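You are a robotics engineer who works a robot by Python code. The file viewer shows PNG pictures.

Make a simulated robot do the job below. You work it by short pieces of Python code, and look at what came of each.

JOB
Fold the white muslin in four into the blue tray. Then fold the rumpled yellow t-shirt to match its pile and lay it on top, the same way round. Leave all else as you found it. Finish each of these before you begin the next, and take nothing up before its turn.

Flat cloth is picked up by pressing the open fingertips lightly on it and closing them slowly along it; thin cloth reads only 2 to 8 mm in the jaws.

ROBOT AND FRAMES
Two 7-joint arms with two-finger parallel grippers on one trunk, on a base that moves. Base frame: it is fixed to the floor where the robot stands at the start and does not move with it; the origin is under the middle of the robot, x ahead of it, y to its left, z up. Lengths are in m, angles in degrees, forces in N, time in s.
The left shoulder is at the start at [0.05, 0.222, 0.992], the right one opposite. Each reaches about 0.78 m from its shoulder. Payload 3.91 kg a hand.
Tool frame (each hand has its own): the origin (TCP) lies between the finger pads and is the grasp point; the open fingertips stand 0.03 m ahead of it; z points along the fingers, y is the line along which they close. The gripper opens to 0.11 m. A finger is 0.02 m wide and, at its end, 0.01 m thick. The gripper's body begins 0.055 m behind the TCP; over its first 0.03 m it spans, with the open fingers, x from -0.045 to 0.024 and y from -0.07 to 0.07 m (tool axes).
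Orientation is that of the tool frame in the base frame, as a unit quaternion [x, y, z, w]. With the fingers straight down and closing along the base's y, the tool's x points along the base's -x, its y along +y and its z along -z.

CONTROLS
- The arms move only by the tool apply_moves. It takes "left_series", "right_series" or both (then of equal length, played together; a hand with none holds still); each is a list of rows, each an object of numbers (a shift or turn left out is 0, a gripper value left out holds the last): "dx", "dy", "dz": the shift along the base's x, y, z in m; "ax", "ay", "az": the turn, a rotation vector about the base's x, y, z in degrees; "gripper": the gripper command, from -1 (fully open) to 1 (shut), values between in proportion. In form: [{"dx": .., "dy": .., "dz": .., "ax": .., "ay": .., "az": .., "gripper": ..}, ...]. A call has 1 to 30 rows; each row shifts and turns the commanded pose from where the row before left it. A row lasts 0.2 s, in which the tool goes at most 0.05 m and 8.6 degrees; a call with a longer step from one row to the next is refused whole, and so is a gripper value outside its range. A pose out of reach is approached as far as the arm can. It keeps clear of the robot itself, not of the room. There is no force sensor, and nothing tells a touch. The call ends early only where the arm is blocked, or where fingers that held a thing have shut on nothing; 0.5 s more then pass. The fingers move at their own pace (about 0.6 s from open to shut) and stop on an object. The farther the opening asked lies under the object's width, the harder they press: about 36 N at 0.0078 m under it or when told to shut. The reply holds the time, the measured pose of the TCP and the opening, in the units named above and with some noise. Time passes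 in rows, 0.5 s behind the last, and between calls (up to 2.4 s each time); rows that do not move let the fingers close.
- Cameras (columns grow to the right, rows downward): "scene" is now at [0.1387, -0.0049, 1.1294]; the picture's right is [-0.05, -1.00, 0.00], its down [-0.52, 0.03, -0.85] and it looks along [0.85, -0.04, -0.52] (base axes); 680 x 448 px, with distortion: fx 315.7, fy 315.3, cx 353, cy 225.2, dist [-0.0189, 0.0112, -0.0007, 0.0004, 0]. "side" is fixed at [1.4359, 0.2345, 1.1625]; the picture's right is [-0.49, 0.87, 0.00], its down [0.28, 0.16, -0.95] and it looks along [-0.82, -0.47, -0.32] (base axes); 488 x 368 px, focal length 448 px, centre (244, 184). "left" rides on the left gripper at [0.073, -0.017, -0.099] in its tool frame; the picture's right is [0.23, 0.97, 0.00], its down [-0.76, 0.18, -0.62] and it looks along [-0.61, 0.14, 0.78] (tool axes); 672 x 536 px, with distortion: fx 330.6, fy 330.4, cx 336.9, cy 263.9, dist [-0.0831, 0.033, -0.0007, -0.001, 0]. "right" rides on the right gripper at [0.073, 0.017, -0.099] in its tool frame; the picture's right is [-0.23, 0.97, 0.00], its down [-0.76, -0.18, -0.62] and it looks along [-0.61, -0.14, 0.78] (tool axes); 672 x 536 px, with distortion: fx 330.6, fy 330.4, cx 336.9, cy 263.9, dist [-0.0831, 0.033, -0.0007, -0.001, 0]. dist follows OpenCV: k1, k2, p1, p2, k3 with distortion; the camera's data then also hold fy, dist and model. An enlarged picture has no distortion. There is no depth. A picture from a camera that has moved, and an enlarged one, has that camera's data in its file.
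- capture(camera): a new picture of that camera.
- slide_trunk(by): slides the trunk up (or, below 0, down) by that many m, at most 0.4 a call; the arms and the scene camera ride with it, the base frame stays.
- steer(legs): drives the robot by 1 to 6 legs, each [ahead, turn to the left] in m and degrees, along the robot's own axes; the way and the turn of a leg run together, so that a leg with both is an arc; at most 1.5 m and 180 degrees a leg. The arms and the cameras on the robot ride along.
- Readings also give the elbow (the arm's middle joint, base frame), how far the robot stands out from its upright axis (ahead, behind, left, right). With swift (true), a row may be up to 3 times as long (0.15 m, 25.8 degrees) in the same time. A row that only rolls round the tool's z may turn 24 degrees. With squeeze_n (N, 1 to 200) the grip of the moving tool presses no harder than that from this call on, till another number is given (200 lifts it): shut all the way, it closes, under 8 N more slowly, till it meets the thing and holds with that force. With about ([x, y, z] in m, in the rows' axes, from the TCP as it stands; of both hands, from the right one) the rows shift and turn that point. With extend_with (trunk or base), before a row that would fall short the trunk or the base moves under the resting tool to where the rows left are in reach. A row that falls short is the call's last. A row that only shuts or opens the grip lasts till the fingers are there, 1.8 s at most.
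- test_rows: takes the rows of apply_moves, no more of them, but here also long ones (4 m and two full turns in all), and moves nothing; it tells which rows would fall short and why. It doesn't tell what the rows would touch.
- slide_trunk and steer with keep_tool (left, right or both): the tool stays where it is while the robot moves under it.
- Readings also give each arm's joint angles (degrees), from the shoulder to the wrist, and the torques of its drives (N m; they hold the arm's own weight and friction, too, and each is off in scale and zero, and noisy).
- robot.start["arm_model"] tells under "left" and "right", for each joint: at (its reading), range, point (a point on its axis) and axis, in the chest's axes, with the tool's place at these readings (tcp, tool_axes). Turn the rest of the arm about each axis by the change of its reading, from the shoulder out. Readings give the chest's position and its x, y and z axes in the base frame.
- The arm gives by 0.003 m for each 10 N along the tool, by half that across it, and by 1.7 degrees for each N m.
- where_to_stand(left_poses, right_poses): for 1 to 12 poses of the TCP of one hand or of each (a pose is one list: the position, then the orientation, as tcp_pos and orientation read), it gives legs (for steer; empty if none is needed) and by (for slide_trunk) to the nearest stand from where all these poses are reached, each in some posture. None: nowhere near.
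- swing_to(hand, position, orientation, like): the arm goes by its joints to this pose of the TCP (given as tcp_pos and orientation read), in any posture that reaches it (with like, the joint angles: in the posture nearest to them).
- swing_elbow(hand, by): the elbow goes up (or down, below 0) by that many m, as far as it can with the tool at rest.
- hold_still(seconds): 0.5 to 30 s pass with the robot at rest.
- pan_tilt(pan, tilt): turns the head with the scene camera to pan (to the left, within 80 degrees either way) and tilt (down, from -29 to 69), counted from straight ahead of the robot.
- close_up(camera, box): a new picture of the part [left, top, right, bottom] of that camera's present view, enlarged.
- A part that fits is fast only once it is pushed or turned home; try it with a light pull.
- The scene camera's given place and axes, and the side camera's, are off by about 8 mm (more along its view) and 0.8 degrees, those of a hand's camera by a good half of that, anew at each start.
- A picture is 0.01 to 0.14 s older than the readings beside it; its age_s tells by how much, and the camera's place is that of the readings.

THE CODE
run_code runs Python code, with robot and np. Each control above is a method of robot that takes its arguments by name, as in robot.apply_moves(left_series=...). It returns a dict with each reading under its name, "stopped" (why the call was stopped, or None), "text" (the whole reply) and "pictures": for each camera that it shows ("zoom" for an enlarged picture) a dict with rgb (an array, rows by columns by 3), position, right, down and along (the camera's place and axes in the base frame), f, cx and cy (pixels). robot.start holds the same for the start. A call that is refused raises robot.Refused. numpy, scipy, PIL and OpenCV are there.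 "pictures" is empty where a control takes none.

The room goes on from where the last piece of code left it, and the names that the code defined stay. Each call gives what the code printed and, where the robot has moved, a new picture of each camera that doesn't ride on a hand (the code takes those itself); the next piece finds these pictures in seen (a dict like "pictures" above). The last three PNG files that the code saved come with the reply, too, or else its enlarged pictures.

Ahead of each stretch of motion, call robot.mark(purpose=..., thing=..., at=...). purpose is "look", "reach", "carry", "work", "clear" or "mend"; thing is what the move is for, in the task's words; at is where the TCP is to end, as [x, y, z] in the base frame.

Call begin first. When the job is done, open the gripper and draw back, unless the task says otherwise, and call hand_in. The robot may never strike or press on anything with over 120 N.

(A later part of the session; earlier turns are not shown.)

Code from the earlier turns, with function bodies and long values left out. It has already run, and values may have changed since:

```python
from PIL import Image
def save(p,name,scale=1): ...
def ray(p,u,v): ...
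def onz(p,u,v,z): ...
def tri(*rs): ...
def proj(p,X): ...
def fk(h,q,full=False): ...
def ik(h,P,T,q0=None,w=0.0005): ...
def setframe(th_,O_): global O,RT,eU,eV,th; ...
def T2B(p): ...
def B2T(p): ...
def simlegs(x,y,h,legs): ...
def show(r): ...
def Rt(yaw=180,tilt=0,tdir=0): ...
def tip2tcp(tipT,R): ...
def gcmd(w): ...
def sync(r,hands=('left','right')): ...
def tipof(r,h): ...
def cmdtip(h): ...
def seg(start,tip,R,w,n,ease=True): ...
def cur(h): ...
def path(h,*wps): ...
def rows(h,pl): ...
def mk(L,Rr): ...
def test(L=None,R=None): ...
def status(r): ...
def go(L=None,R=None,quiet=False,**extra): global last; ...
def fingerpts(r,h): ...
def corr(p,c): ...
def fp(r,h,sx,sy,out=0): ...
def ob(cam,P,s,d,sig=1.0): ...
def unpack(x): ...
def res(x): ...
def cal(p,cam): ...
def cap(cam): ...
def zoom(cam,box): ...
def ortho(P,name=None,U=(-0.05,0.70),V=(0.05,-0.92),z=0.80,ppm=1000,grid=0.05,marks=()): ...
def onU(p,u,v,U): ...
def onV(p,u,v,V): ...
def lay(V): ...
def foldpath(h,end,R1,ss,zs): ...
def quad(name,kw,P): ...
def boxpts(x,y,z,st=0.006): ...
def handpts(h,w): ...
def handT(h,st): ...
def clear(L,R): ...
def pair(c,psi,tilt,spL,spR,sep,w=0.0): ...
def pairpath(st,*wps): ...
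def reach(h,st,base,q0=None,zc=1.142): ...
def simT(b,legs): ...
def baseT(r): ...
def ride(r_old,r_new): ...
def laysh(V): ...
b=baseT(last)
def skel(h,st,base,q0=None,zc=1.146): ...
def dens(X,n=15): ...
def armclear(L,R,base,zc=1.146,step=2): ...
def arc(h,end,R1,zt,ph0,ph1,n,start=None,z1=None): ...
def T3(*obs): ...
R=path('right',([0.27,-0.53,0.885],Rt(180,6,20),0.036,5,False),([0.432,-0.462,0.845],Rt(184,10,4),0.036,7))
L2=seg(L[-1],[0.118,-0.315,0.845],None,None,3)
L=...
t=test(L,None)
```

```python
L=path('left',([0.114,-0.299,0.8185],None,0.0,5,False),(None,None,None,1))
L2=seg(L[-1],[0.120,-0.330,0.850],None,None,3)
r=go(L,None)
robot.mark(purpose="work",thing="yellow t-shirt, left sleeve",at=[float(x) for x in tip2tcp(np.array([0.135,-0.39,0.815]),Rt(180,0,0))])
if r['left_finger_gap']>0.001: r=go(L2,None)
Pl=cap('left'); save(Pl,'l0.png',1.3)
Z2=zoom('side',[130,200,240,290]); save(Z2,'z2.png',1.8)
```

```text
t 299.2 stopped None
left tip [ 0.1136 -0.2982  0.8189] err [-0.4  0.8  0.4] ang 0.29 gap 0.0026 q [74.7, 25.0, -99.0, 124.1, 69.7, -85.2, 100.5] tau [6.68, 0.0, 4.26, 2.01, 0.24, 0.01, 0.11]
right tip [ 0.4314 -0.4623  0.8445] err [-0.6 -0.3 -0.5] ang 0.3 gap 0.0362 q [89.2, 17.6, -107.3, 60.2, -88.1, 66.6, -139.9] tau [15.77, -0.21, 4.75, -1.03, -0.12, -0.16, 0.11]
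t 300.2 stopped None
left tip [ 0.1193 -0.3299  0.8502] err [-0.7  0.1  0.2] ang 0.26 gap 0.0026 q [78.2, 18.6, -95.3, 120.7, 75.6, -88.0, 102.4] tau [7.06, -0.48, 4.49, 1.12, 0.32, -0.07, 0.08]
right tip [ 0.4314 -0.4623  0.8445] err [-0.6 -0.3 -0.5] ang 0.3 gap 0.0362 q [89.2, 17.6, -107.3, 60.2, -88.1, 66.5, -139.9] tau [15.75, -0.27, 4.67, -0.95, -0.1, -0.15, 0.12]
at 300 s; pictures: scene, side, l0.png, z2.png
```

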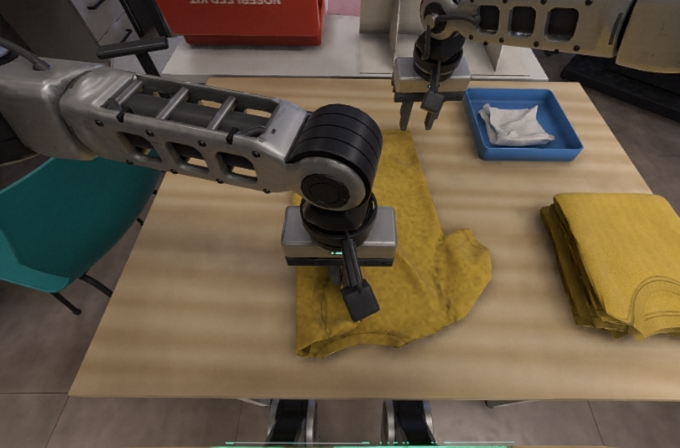

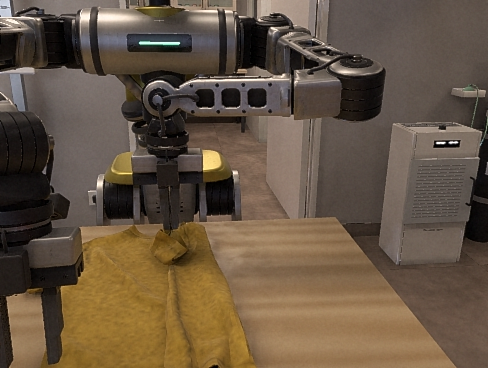

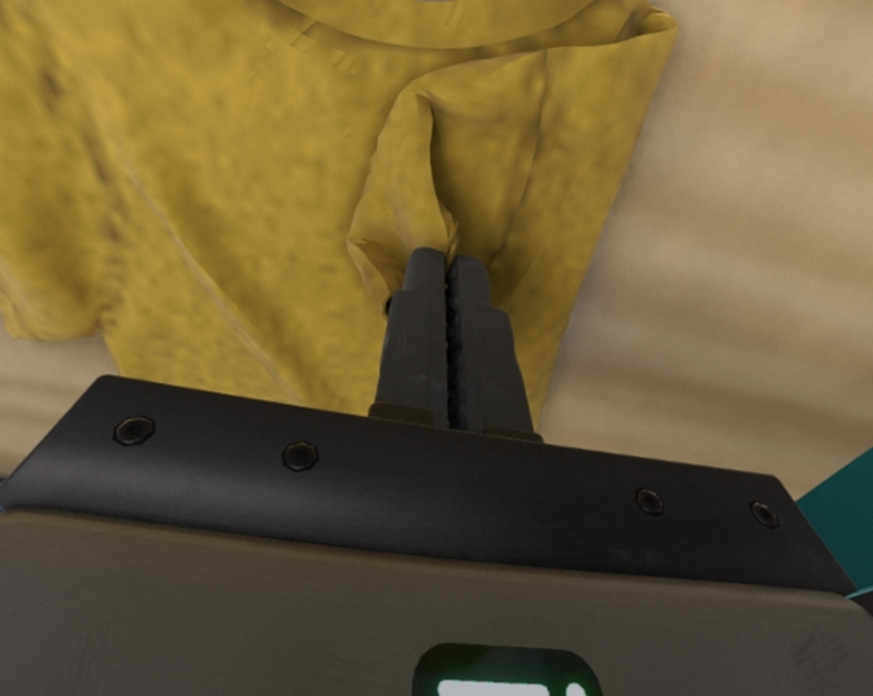

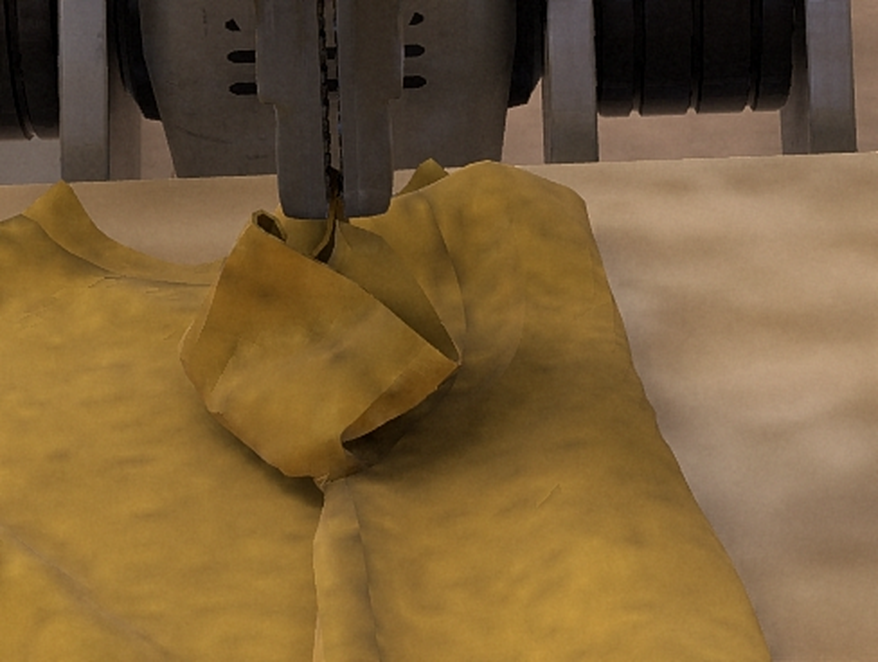

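```python
L=path('left',([0.124,-0.370,0.848],None,None,2,False),([0.128,-0.396,0.820],Rt(178,8,-80),None,3,False))
t=test(L,None)
if 'every row' in t['text']:
    r=go(L,None)
    Pl=cap('left'); save(Pl,'l0.png',1.3)
    Z2=zoom('side',[110,200,240,295]); save(Z2,'z2.png',1.8)
```

```text
left_series 5 max step 0.0201 2.75
every row is in reach
t 301.6 stopped None
left tip [ 0.1267 -0.3955  0.8199] err [-1.3  0.5 -0.1] ang 0.16 gap 0.0026 q [72.9, 11.5, -96.5, 112.4, 67.9, -80.1, 100.1] tau [7.13, -0.38, 4.55, 2.25, 0.07, 0.24, 0.19]
right tip [ 0.4314 -0.4622  0.8446] err [-0.6 -0.2 -0.4] ang 0.3 gap 0.0362 q [89.2, 17.6, -107.3, 60.2, -88.1, 66.5, -139.9] tau [15.78, 0.0, 4.6, -1.04, -0.11, -0.14, 0.09]
at 302 s; pictures: scene, side, l0.png, z2.png
```

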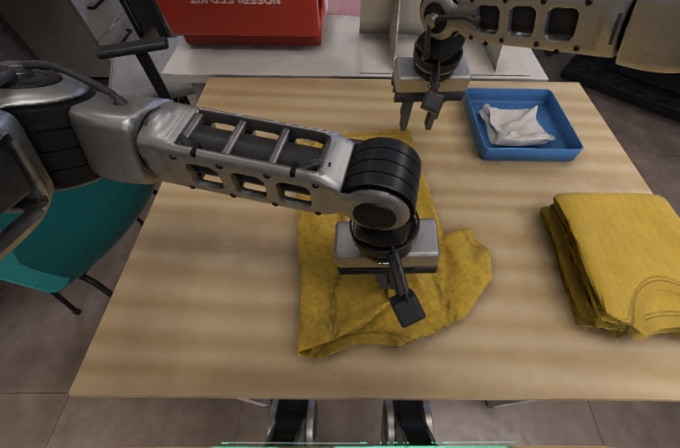

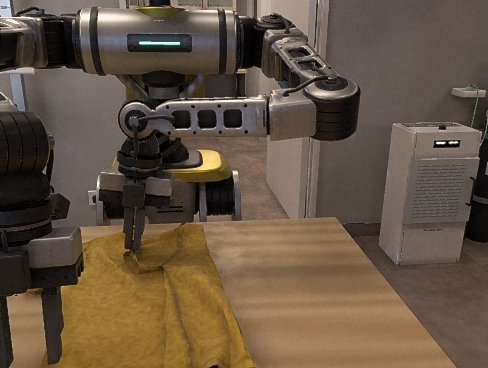

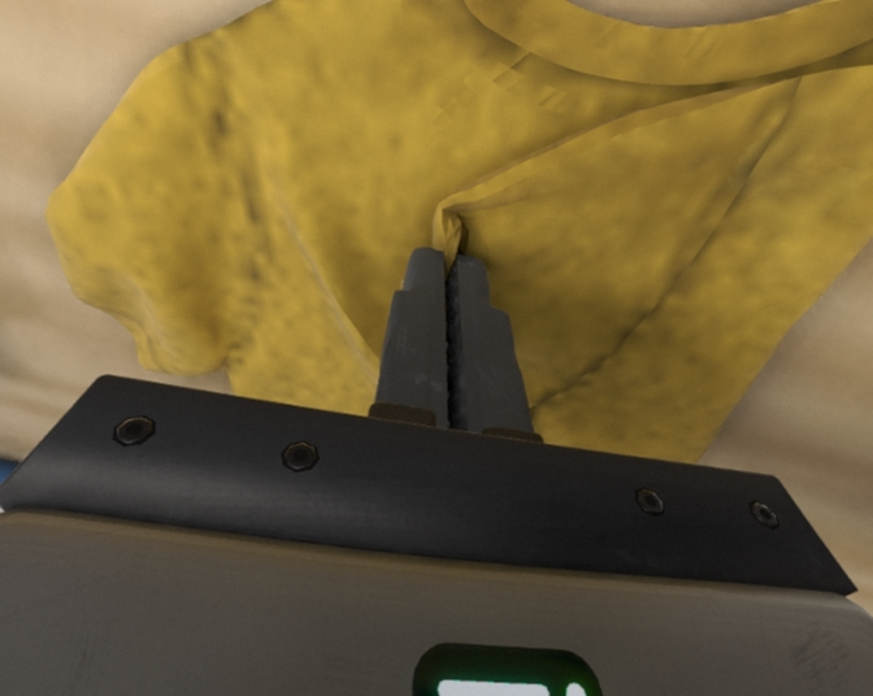

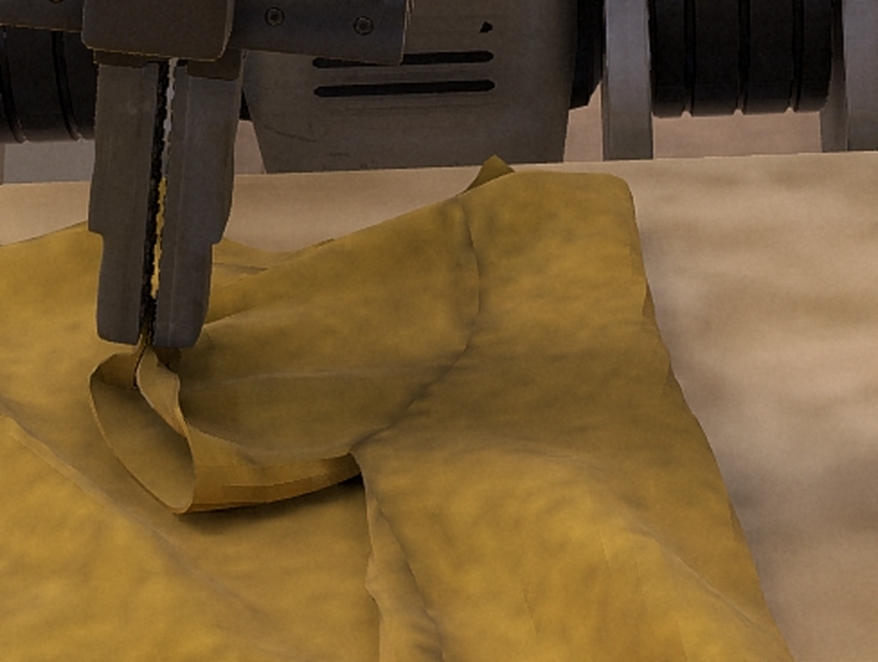

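```python
L=path('left',([0.129,-0.394,0.813],None,None,1,False),([0.129,-0.403,0.814],None,0.028,3,False))
L2=[]
L2=seg(L[-1],[0.130,-0.435,0.845],None,0.036,2,False);L2+=seg(L2[-1],[0.132,-0.528,0.847],Rt(158,12,-32),0.04,5)
print(armclear(L+L2,[cur('right')]*len(L+L2),b)[0])
t=test(L+L2,None)
if 'every row' in t['text']:
    r=go(L,None,quiet=True)
    robot.mark(purpose="reach",thing="yellow t-shirt, right side",at=[float(x) for x in tip2tcp(np.array([0.132,-0.528,0.80]),Rt(158,12,-32))])
    r=go(L2,None)
    Pl=cap('left'); save(Pl,'l0.png',1.3)
    Pr=cap('right')
    a=ortho(Pl,None,U=(0.03,0.23),V=(-0.39,-0.59),z=0.808,ppm=2500,grid=0.02)
    c=ortho(Pr,None,U=(0.30,0.50),V=(-0.35,-0.55),z=0.805,ppm=2500,grid=0.02)
    Image.fromarray(np.hstack([a,c])).save('q.png')
    Z2=zoom('side',[0,200,270,368]); save(Z2,'z2.png',1.8)
```

```text
[255, 250, 233, 209, 166, 135]
left_series 11 max step 0.0239 5.71
every row is in reach
t 304.6 stopped None
left tip [ 0.1317 -0.5278  0.847 ] err [-0.3  0.2 -0. ] ang 0.31 gap 0.039 q [78.2, -16.2, -97.4, 89.4, 67.2, -82.6, 85.3] tau [6.49, -2.25, 5.25, 1.02, 0.07, -0.01, 0.16]
right tip [ 0.4314 -0.4621  0.8445] err [-0.6 -0.1 -0.5] ang 0.3 gap 0.0362 q [89.1, 17.6, -107.3, 60.1, -88.1, 66.5, -139.9] tau [15.83, 0.2, 4.75, -0.85, -0.1, -0.17, 0.11]
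at 305 s; pictures: scene, side, l0.png, q.png, z2.png
```

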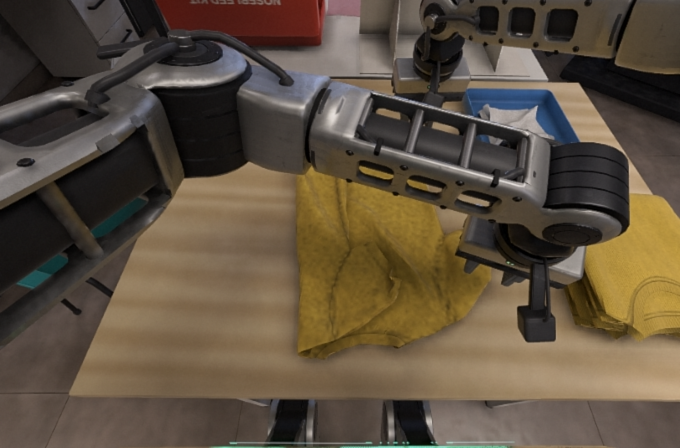

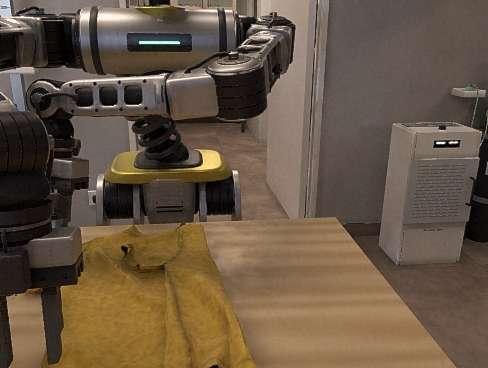

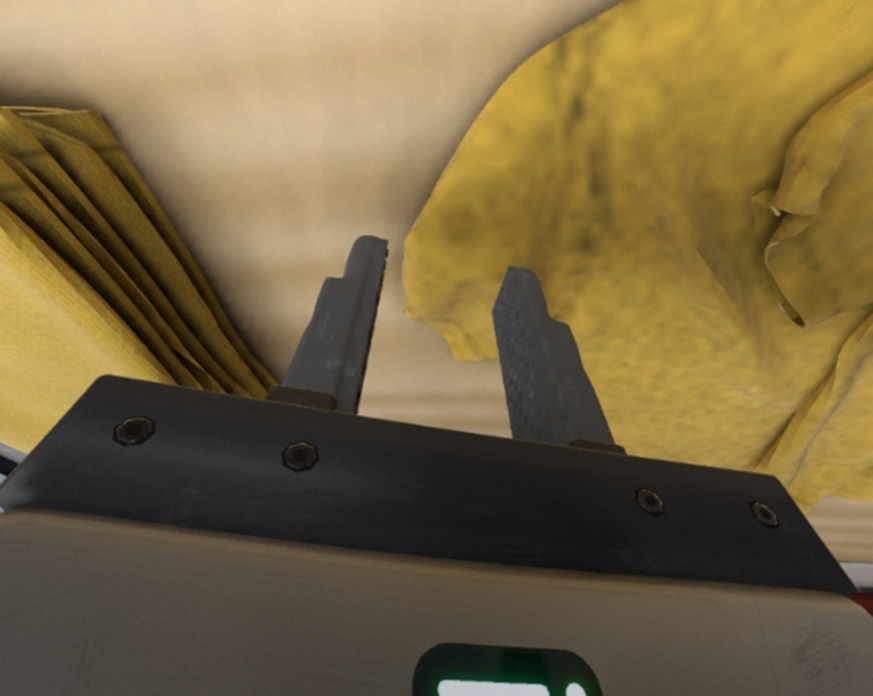

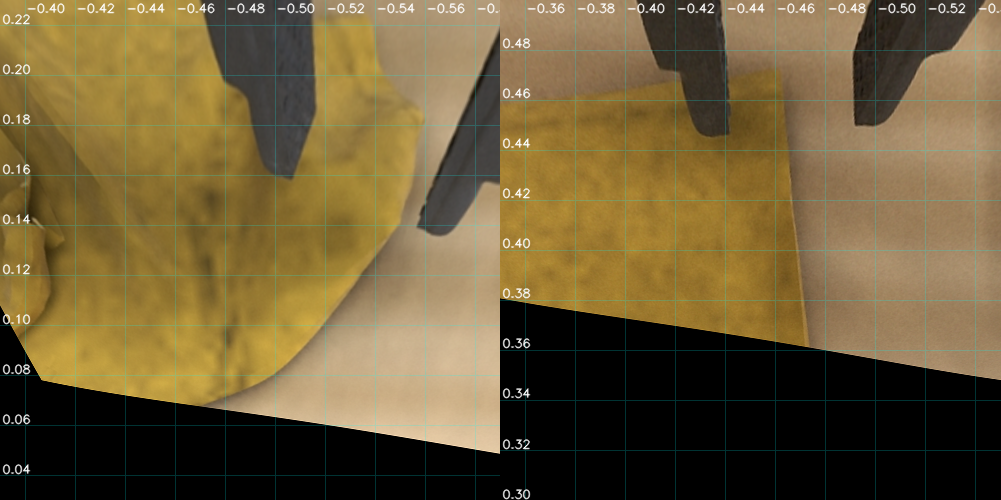

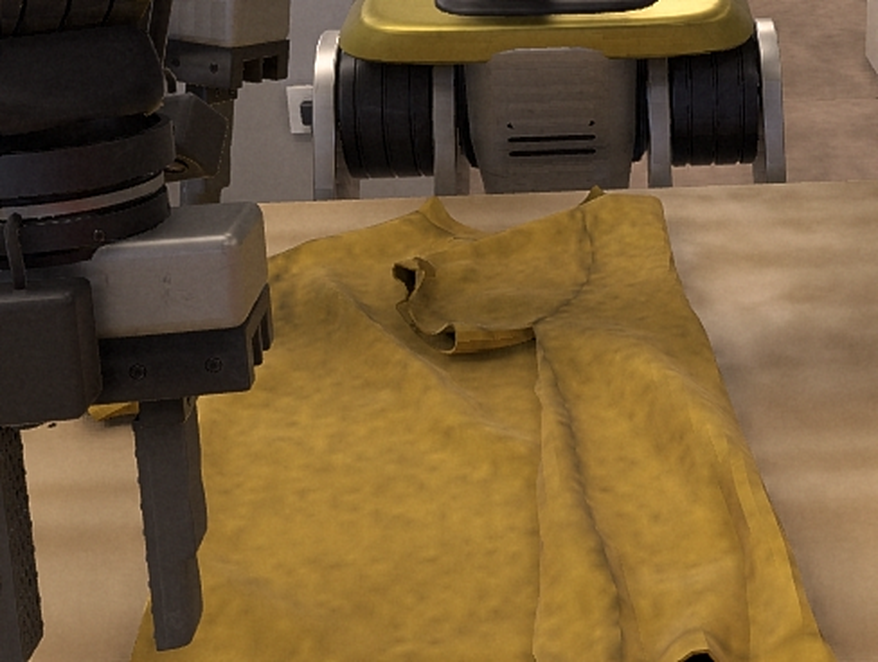

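```python
L=path('left',([0.136,-0.538,0.8008],None,0.04,5),(None,None,None,1),([0.139,-0.528,0.8008],None,0.0,9,False),(None,None,None,1))
R=path('right',([0.441,-0.463,0.8002],None,0.036,5),(None,None,None,1),([0.441,-0.454,0.8002],None,0.0,9,False),(None,None,None,1))
print(armclear(L,R,b)[0])
t=test(L,R)
if 'every row' in t['text']:
    r=go(L,R)
    Pl=cap('left'); save(Pl,'l0.png',1.3)
    Pr=cap('right'); save(Pr,'r0.png',1.3)
```

```text
[135, 136, 137, 137, 138, 138, 139, 140, 140]
left_series 16 max step 0.0121 0.0
right_series 16 max step 0.0116 0.0
every row is in reach
t 308.0 stopped None
left tip [ 0.1377 -0.5296  0.8043] err [-1.3 -1.6  3.5] ang 0.35 gap 0.0035 q [74.6, -16.6, -102.3, 85.3, 63.9, -77.6, 84.2] tau [5.51, -0.12, 2.4, 0.77, 0.51, -0.62, 0.14]
right tip [ 0.4411 -0.4548  0.8021] err [ 0.1 -0.8  1.9] ang 0.27 gap 0.0022 q [83.7, 12.7, -107.7, 51.1, -89.1, 63.1, -143.1] tau [14.43, -1.21, 3.17, -0.75, -0.01, -0.14, 0.17]
at 310 s; pictures: scene, side, l0.png, r0.png
```

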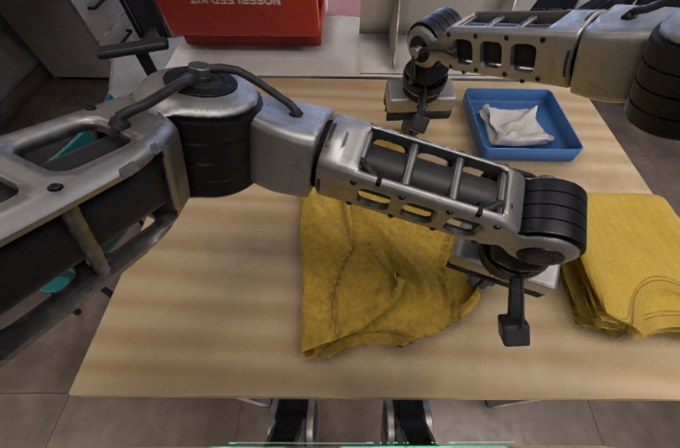

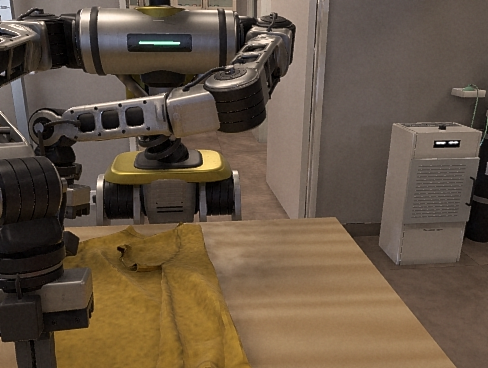

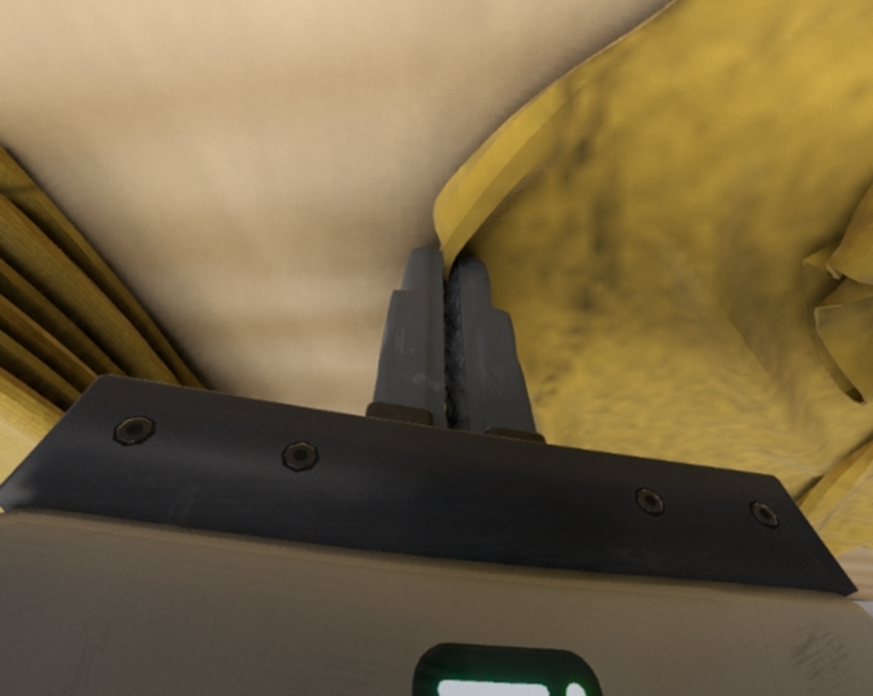

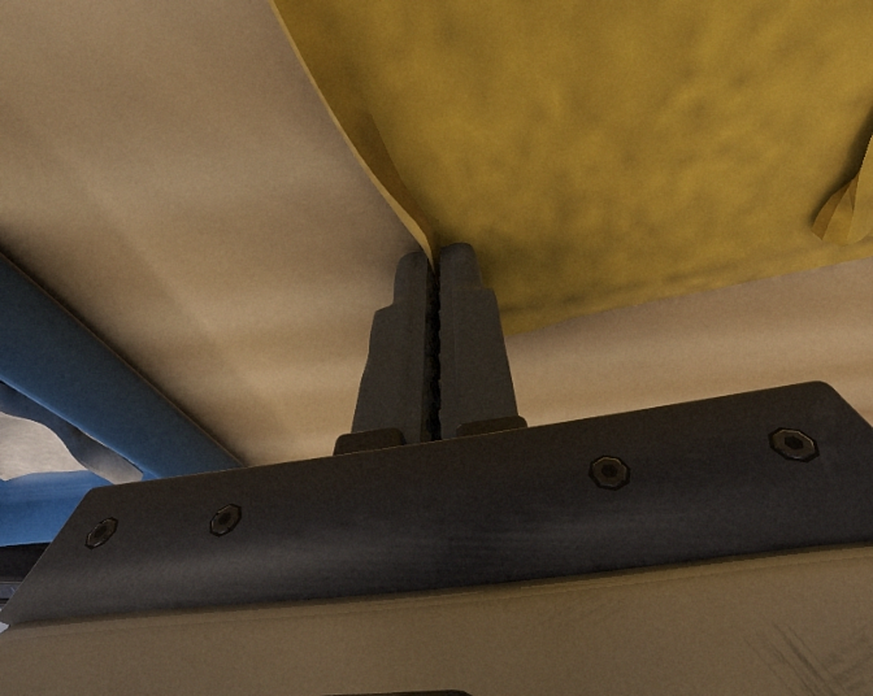

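```python
SL,SR=cur('left'),cur('right')
EL=([0.128,-0.378,0.822],Rt(195,16,-80));ER=([0.437,-0.388,0.812],Rt(184,22,-35))
robot.mark(purpose="work",thing="yellow t-shirt, right side",at=[float(x) for x in tip2tcp(np.array(EL[0]),EL[1])])
L=arc('left',*EL,0.058,0,180,13,SL);R=arc('right',*ER,0.026,0,180,13,SR)
print(armclear(L,R,b)[0])
t=test(L,R)
if 'every row' in t['text']:
    r=go(L[:12],R[:12])
    Pl=cap('left'); save(Pl,'l0.png',1.3)
    Pr=cap('right');Ps=cap('scene')
    kw=dict(U=(0.0,0.50),V=(-0.21,-0.51),z=0.808,ppm=1500,grid=0.05)
    Image.fromarray(np.hstack([ortho(Ps,None,**kw),ortho(Pl,None,**kw),ortho(Pr,None,**kw)])).save('q.png')
    Z2=zoom('side',[0,200,270,368]); save(Z2,'z2.png',1.8)
```

```text
[134, 135, 153, 177, 187, 194, 199]
left_series 13 max step 0.019 4.82
right_series 13 max step 0.009 1.87
every row is in reach
t 315.0 stopped None
left tip [ 0.1276 -0.3804  0.8355] err [-0.6 -0.2 -0. ] ang 0.15 gap 0.0032 q [69.9, 20.7, -92.6, 120.8, 63.5, -76.5, 115.0] tau [6.59, 0.05, 4.71, 2.45, 0.1, 0.22, 0.21]
right tip [ 0.4378 -0.3895  0.8176] err [ 0.8 -0.6 -0.4] ang 0.26 gap 0.0022 q [86.4, -2.0, -114.8, 48.7, -99.1, 68.4, -126.3] tau [15.6, -0.19, 3.62, -1.41, -0.38, -0.04, 0.08]
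at 315 s; pictures: scene, side, l0.png, q.png, z2.png
```

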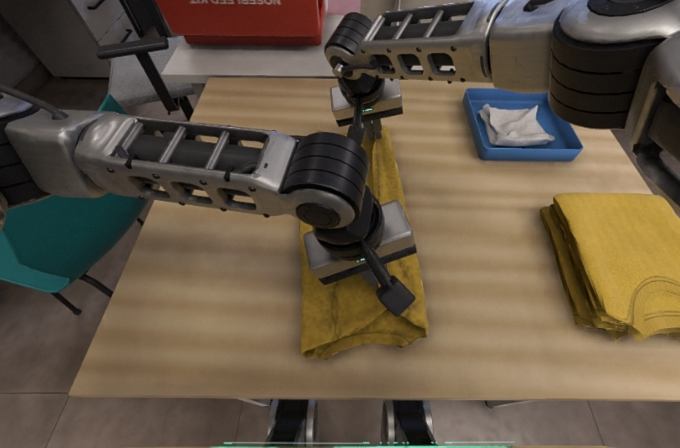

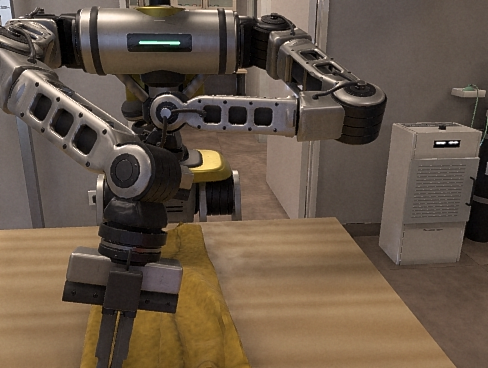

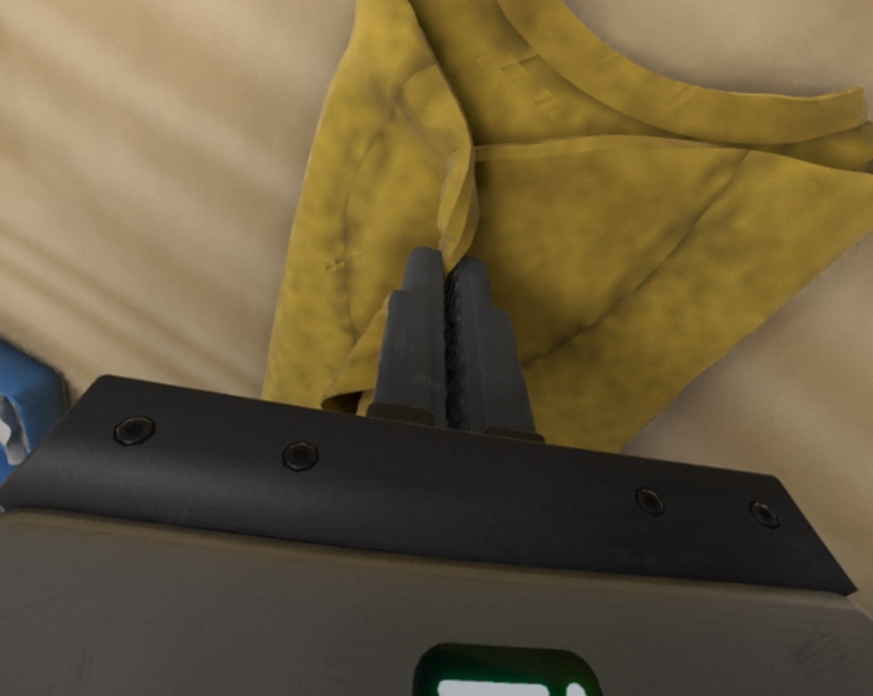

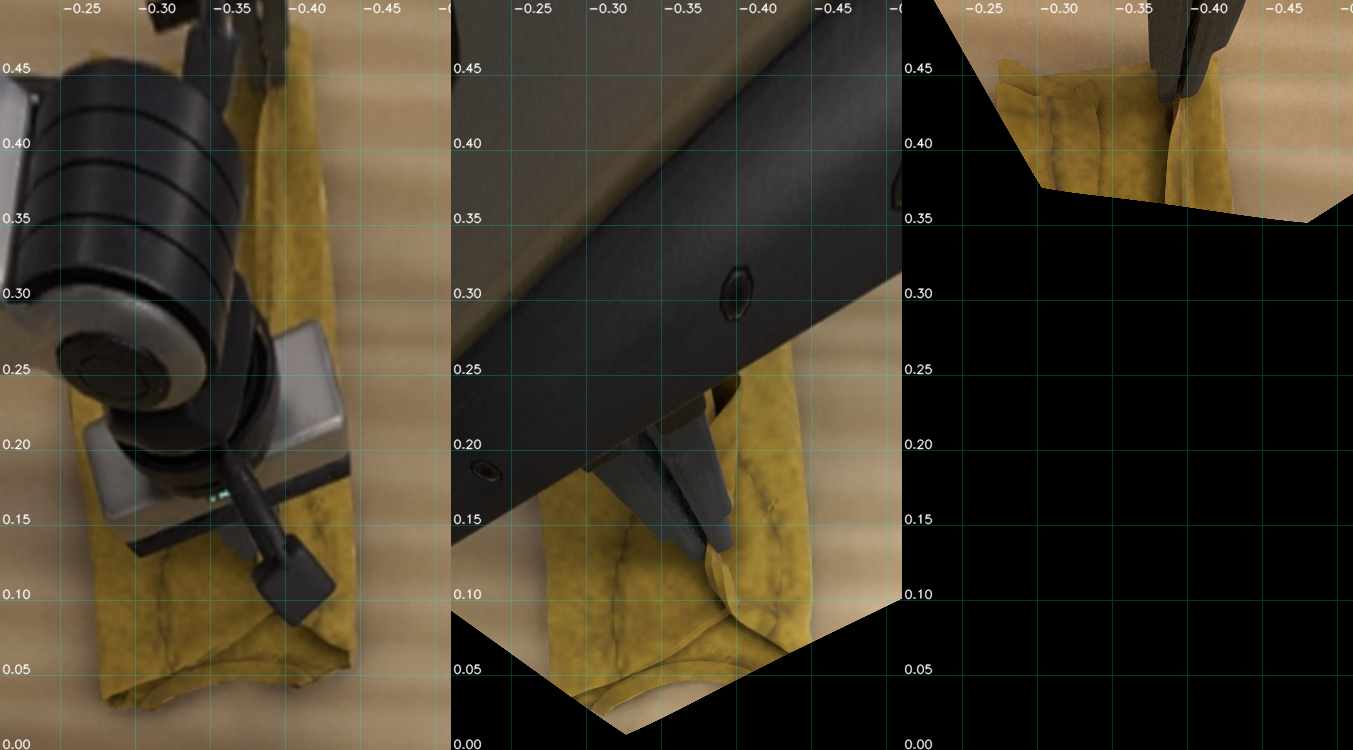

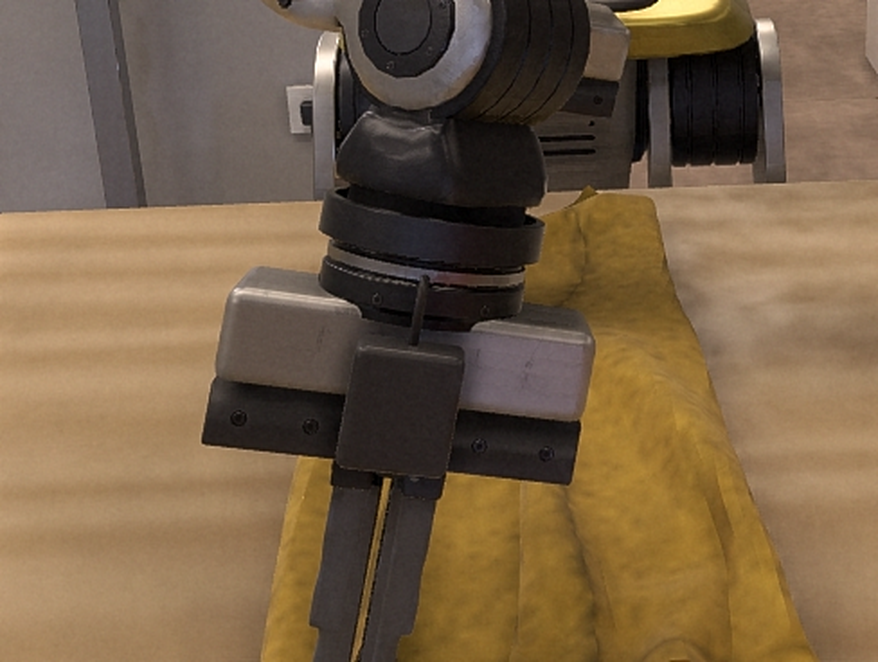

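```python
L=path('left',([0.128,-0.376,0.820],None,None,2,False),([0.128,-0.365,0.821],None,0.030,3,False),([0.132,-0.345,0.845],None,0.036,2,False),([0.20,-0.21,0.885],Rt(180,4,-80),0.036,4))
R=path('right',([0.437,-0.386,0.8085],None,None,2,False),([0.437,-0.376,0.811],None,0.026,3,False),([0.434,-0.368,0.834],None,0.034,2,False),([0.43,-0.43,0.88],Rt(170,10,-10),0.036,4))
t=test(L,R)
if 'every row' in t['text']:
    r=go(L[:5],R[:5],quiet=True)
    robot.mark(purpose="clear",thing="yellow t-shirt, right side",at=[float(x) for x in tip2tcp(L[-1][0],L[-1][1])])
    r=go(L[5:],R[5:])
    Pr=cap('right'); save(Pr,'r0.png',1.3)
    Ps=cap('scene');Z1=zoom('scene',[250,110,480,370])
    ortho(Z1,'o0.png',U=(-0.03,0.55),V=(-0.15,-0.55),z=0.810,ppm=1700)
    Z2=zoom('side',[40,200,270,368]); save(Z2,'z2.png',1.8)
```

```text
left_series 11 max step 0.0459 5.63
right_series 11 max step 0.0249 6.01
every row is in reach
t 318.1 stopped None
left tip [ 0.1994 -0.2098  0.885 ] err [-0.6  0.2 -0. ] ang 0.37 gap 0.0365 q [81.6, 45.8, -89.0, 120.4, 82.8, -84.3, 74.2] tau [7.5, 0.48, 4.68, 0.59, 0.17, -0.04, 0.17]
right tip [ 0.4301 -0.4299  0.8795] err [ 0.1  0.1 -0.5] ang 0.37 gap 0.0342 q [92.1, 12.4, -105.6, 58.3, -88.4, 72.5, -123.2] tau [16.41, 0.01, 4.55, -0.92, -0.17, -0.02, 0.16]
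at 318 s; pictures: scene, side, r0.png, o0.png, z2.png
```

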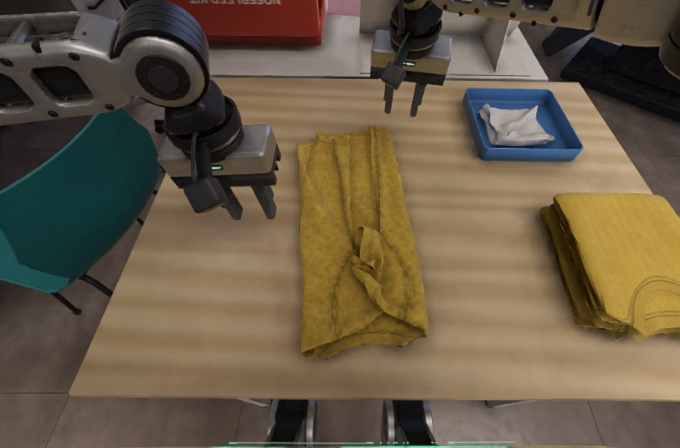

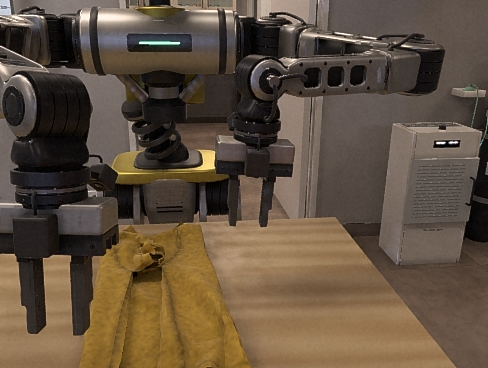

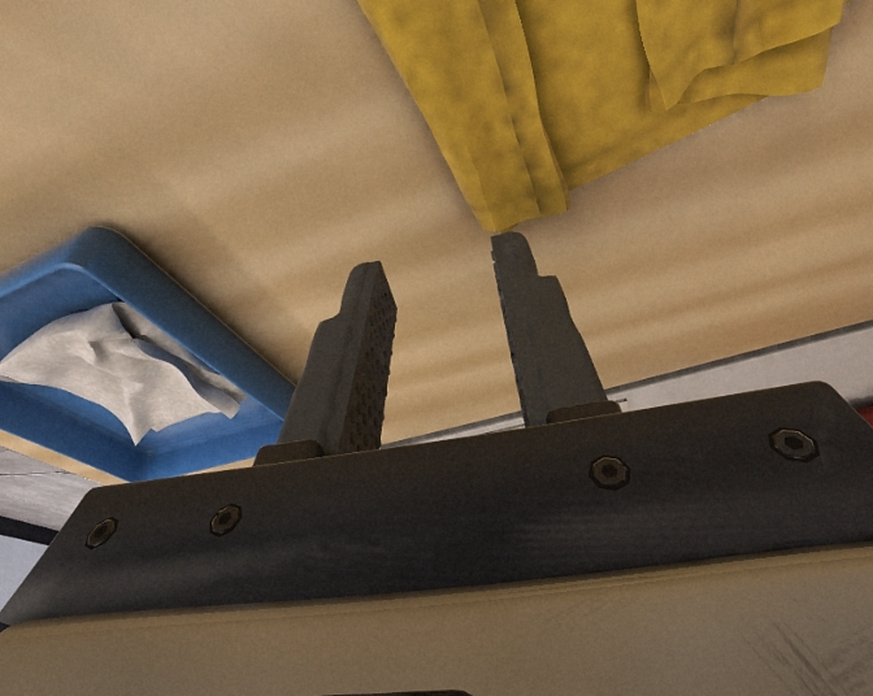

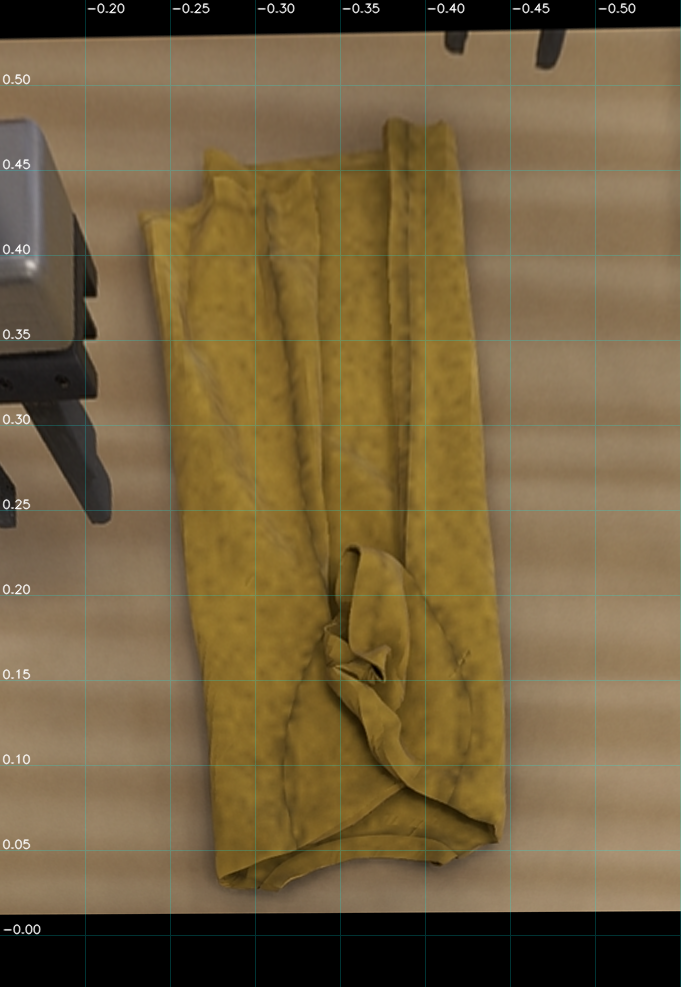

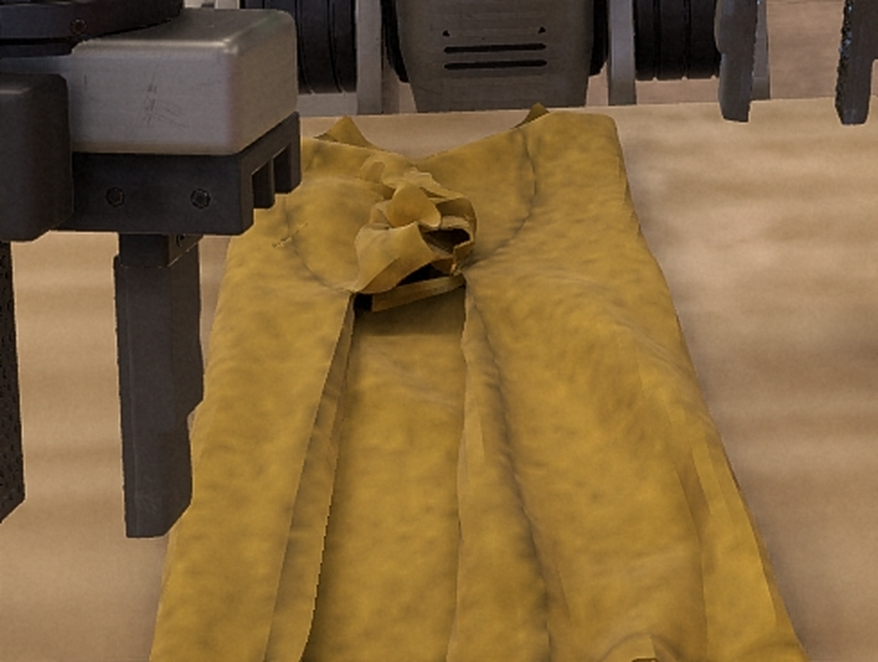

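```python
Z1=zoom('scene',[325,215,415,325]); save(Z1,'z1.png',1.8)
Z2=zoom('side',[110,220,190,285]); save(Z2,'z2.png',1.8)
Pl=cap('left'); save(Pl,'l0.png',1.3)
```

```text
at 318 s; pictures: z1.png, z2.png, l0.png
```

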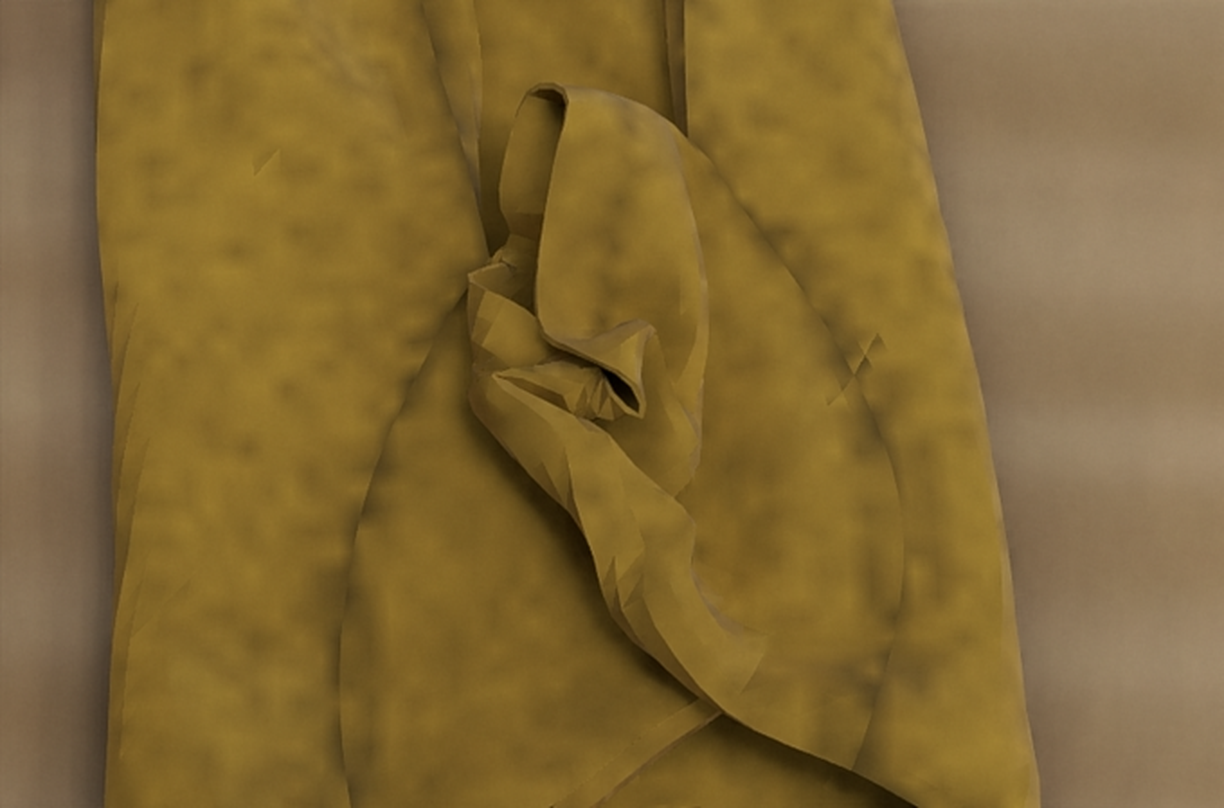

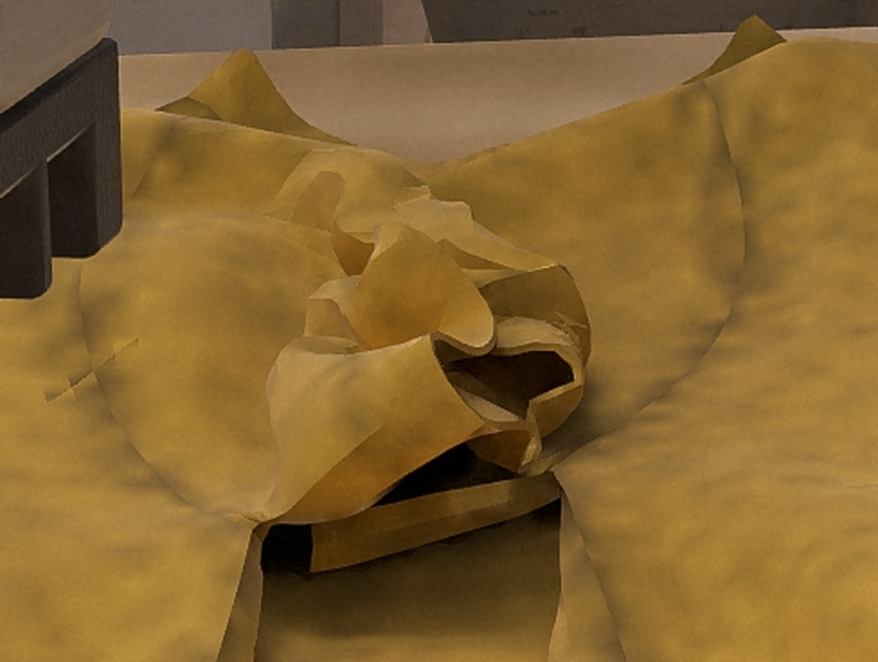

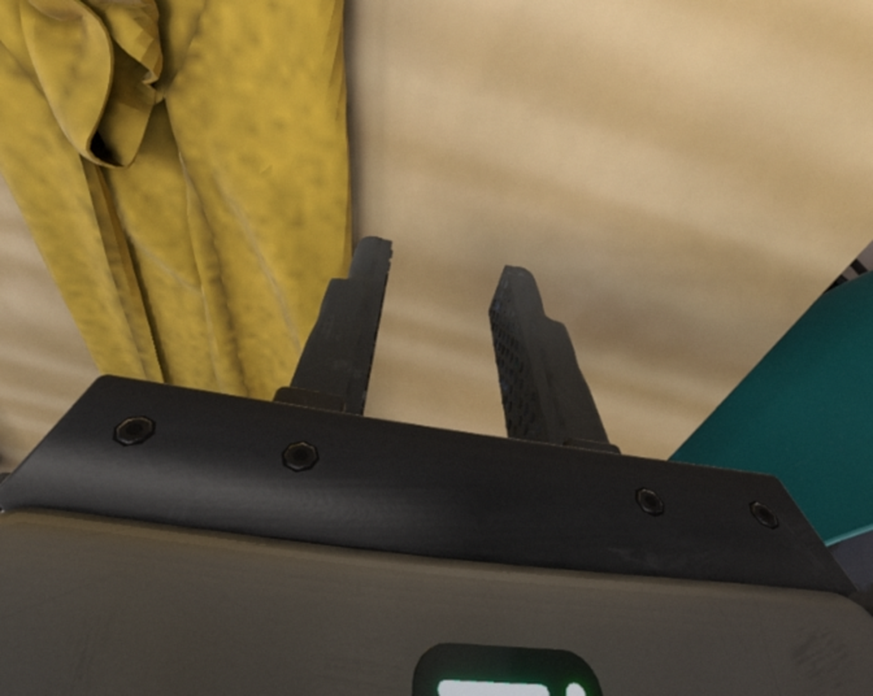

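```python
print('peak',T3((Z1,640,415,1.8),(Z2,400,226,1.8)))
print('peak2',T3((Z1,645,323,1.8),(Z2,400,226,1.8)))
print('far',T3((Z1,566,90,1.8),(Z2,432,337,1.8)))
print('left',T3((Z1,470,275,1.8),(Z2,575,375,1.8)))
print('left2',T3((Z1,492,374,1.8),(Z2,558,267,1.8)))
print('armpitL',T3((Z1,487,255,1.8),(Z2,556,472,1.8)))
print('armpitR',T3((Z1,688,137,1.8),(Z2,260,523,1.8)))
print('rim',T3((Z1,540,320,1.8),(Z2,492,340,1.8)))
```

```text
peak (array([ 0.1381, -0.3731,  0.8322]), array([0.0011, 0.0011]))
peak2 (array([ 0.1539, -0.3727,  0.8398]), array([0.0025, 0.0025]))
far (array([ 0.2044, -0.3607,  0.8452]), array([0.0002, 0.0002]))
left (array([ 0.1741, -0.3419,  0.8221]), array([0.0006, 0.0006]))
left2 (array([ 0.1485, -0.3459,  0.8286]), array([0.0002, 0.0002]))
armpitL (array([ 0.1849, -0.3451,  0.811 ]), array([0.0002, 0.0002]))
armpitR (array([ 0.2099, -0.3875,  0.8185]), array([0.0003, 0.0003]))
rim (array([ 0.1632, -0.3557,  0.8234]), array([0.0002, 0.0002]))
at 318 s; pictures: none, as the robot has not moved
```

```python
robot.mark(purpose="reach",thing="yellow t-shirt, right sleeve",at=[float(x) for x in tip2tcp(np.array([0.151,-0.368,0.824]),Rt(180,0,0))])
L=path('left',([0.156,-0.355,0.868],Rt(180,0,0),0.036,5,False),([0.151,-0.369,0.850],None,None,1,False),([0.151,-0.369,0.8235],None,None,2,False),([0.151,-0.365,0.8235],None,0.0,5,False),(None,None,None,1))
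print(armclear(L,[cur('right')]*len(L),b)[0],clear(L,None))
t=test(L,None)
if 'every row' in t['text']:
    r=go(L,None)
    if r['left_finger_gap']>0.001:
        robot.mark(purpose="work",thing="yellow t-shirt, right sleeve",at=[float(x) for x in tip2tcp(np.array([0.158,-0.32,0.824]),Rt(180,0,0))])
        r=go(path('left',([0.154,-0.345,0.836],None,None,2,False),([0.158,-0.326,0.830],None,None,2,False)),None)
    Pl=cap('left'); save(Pl,'l0.png',1.3)
    Z2=zoom('side',[95,205,215,295]); save(Z2,'z2.png',1.8)
```

```text
[281, 245, 210, 211, 216, 217, 218, 218] [125 115 108 104 107 111 108 106 106 106 106 106 106 106]
left_series 14 max step 0.0309 0.8
every row is in reach
t 322.6 stopped None
left tip [ 0.1499 -0.3651  0.8235] err [-1.1 -0.1  0. ] ang 0.29 gap 0.0026 q [76.4, 11.8, -97.1, 107.9, 74.4, -85.0, 97.1] tau [7.5, -0.05, 4.69, 1.83, 0.25, -0.02, 0.11]
right tip [ 0.4302 -0.4299  0.8794] err [ 0.2  0.1 -0.6] ang 0.26 gap 0.0342 q [92.1, 12.3, -105.7, 58.2, -88.5, 72.5, -123.2] tau [16.02, -0.07, 4.6, -1.05, -0.16, -0.11, 0.12]
t 323.8 stopped None
left tip [ 0.1562 -0.3253  0.8292] err [-1.8  0.7 -0.8] ang 0.26 gap 0.0026 q [77.2, 19.7, -96.7, 113.1, 74.7, -84.9, 94.3] tau [7.19, -0.17, 4.45, 1.48, 0.21, -0.05, 0.09]
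right tip [ 0.4302 -0.43    0.8794] err [ 0.2 -0.  -0.6] ang 0.26 gap 0.0342 q [92.1, 12.3, -105.7, 58.2, -88.5, 72.5, -123.2] tau [16.07, -0.15, 4.58, -1.13, -0.17, -0.1, 0.12]
at 324 s; pictures: scene, side, l0.png, z2.png
```

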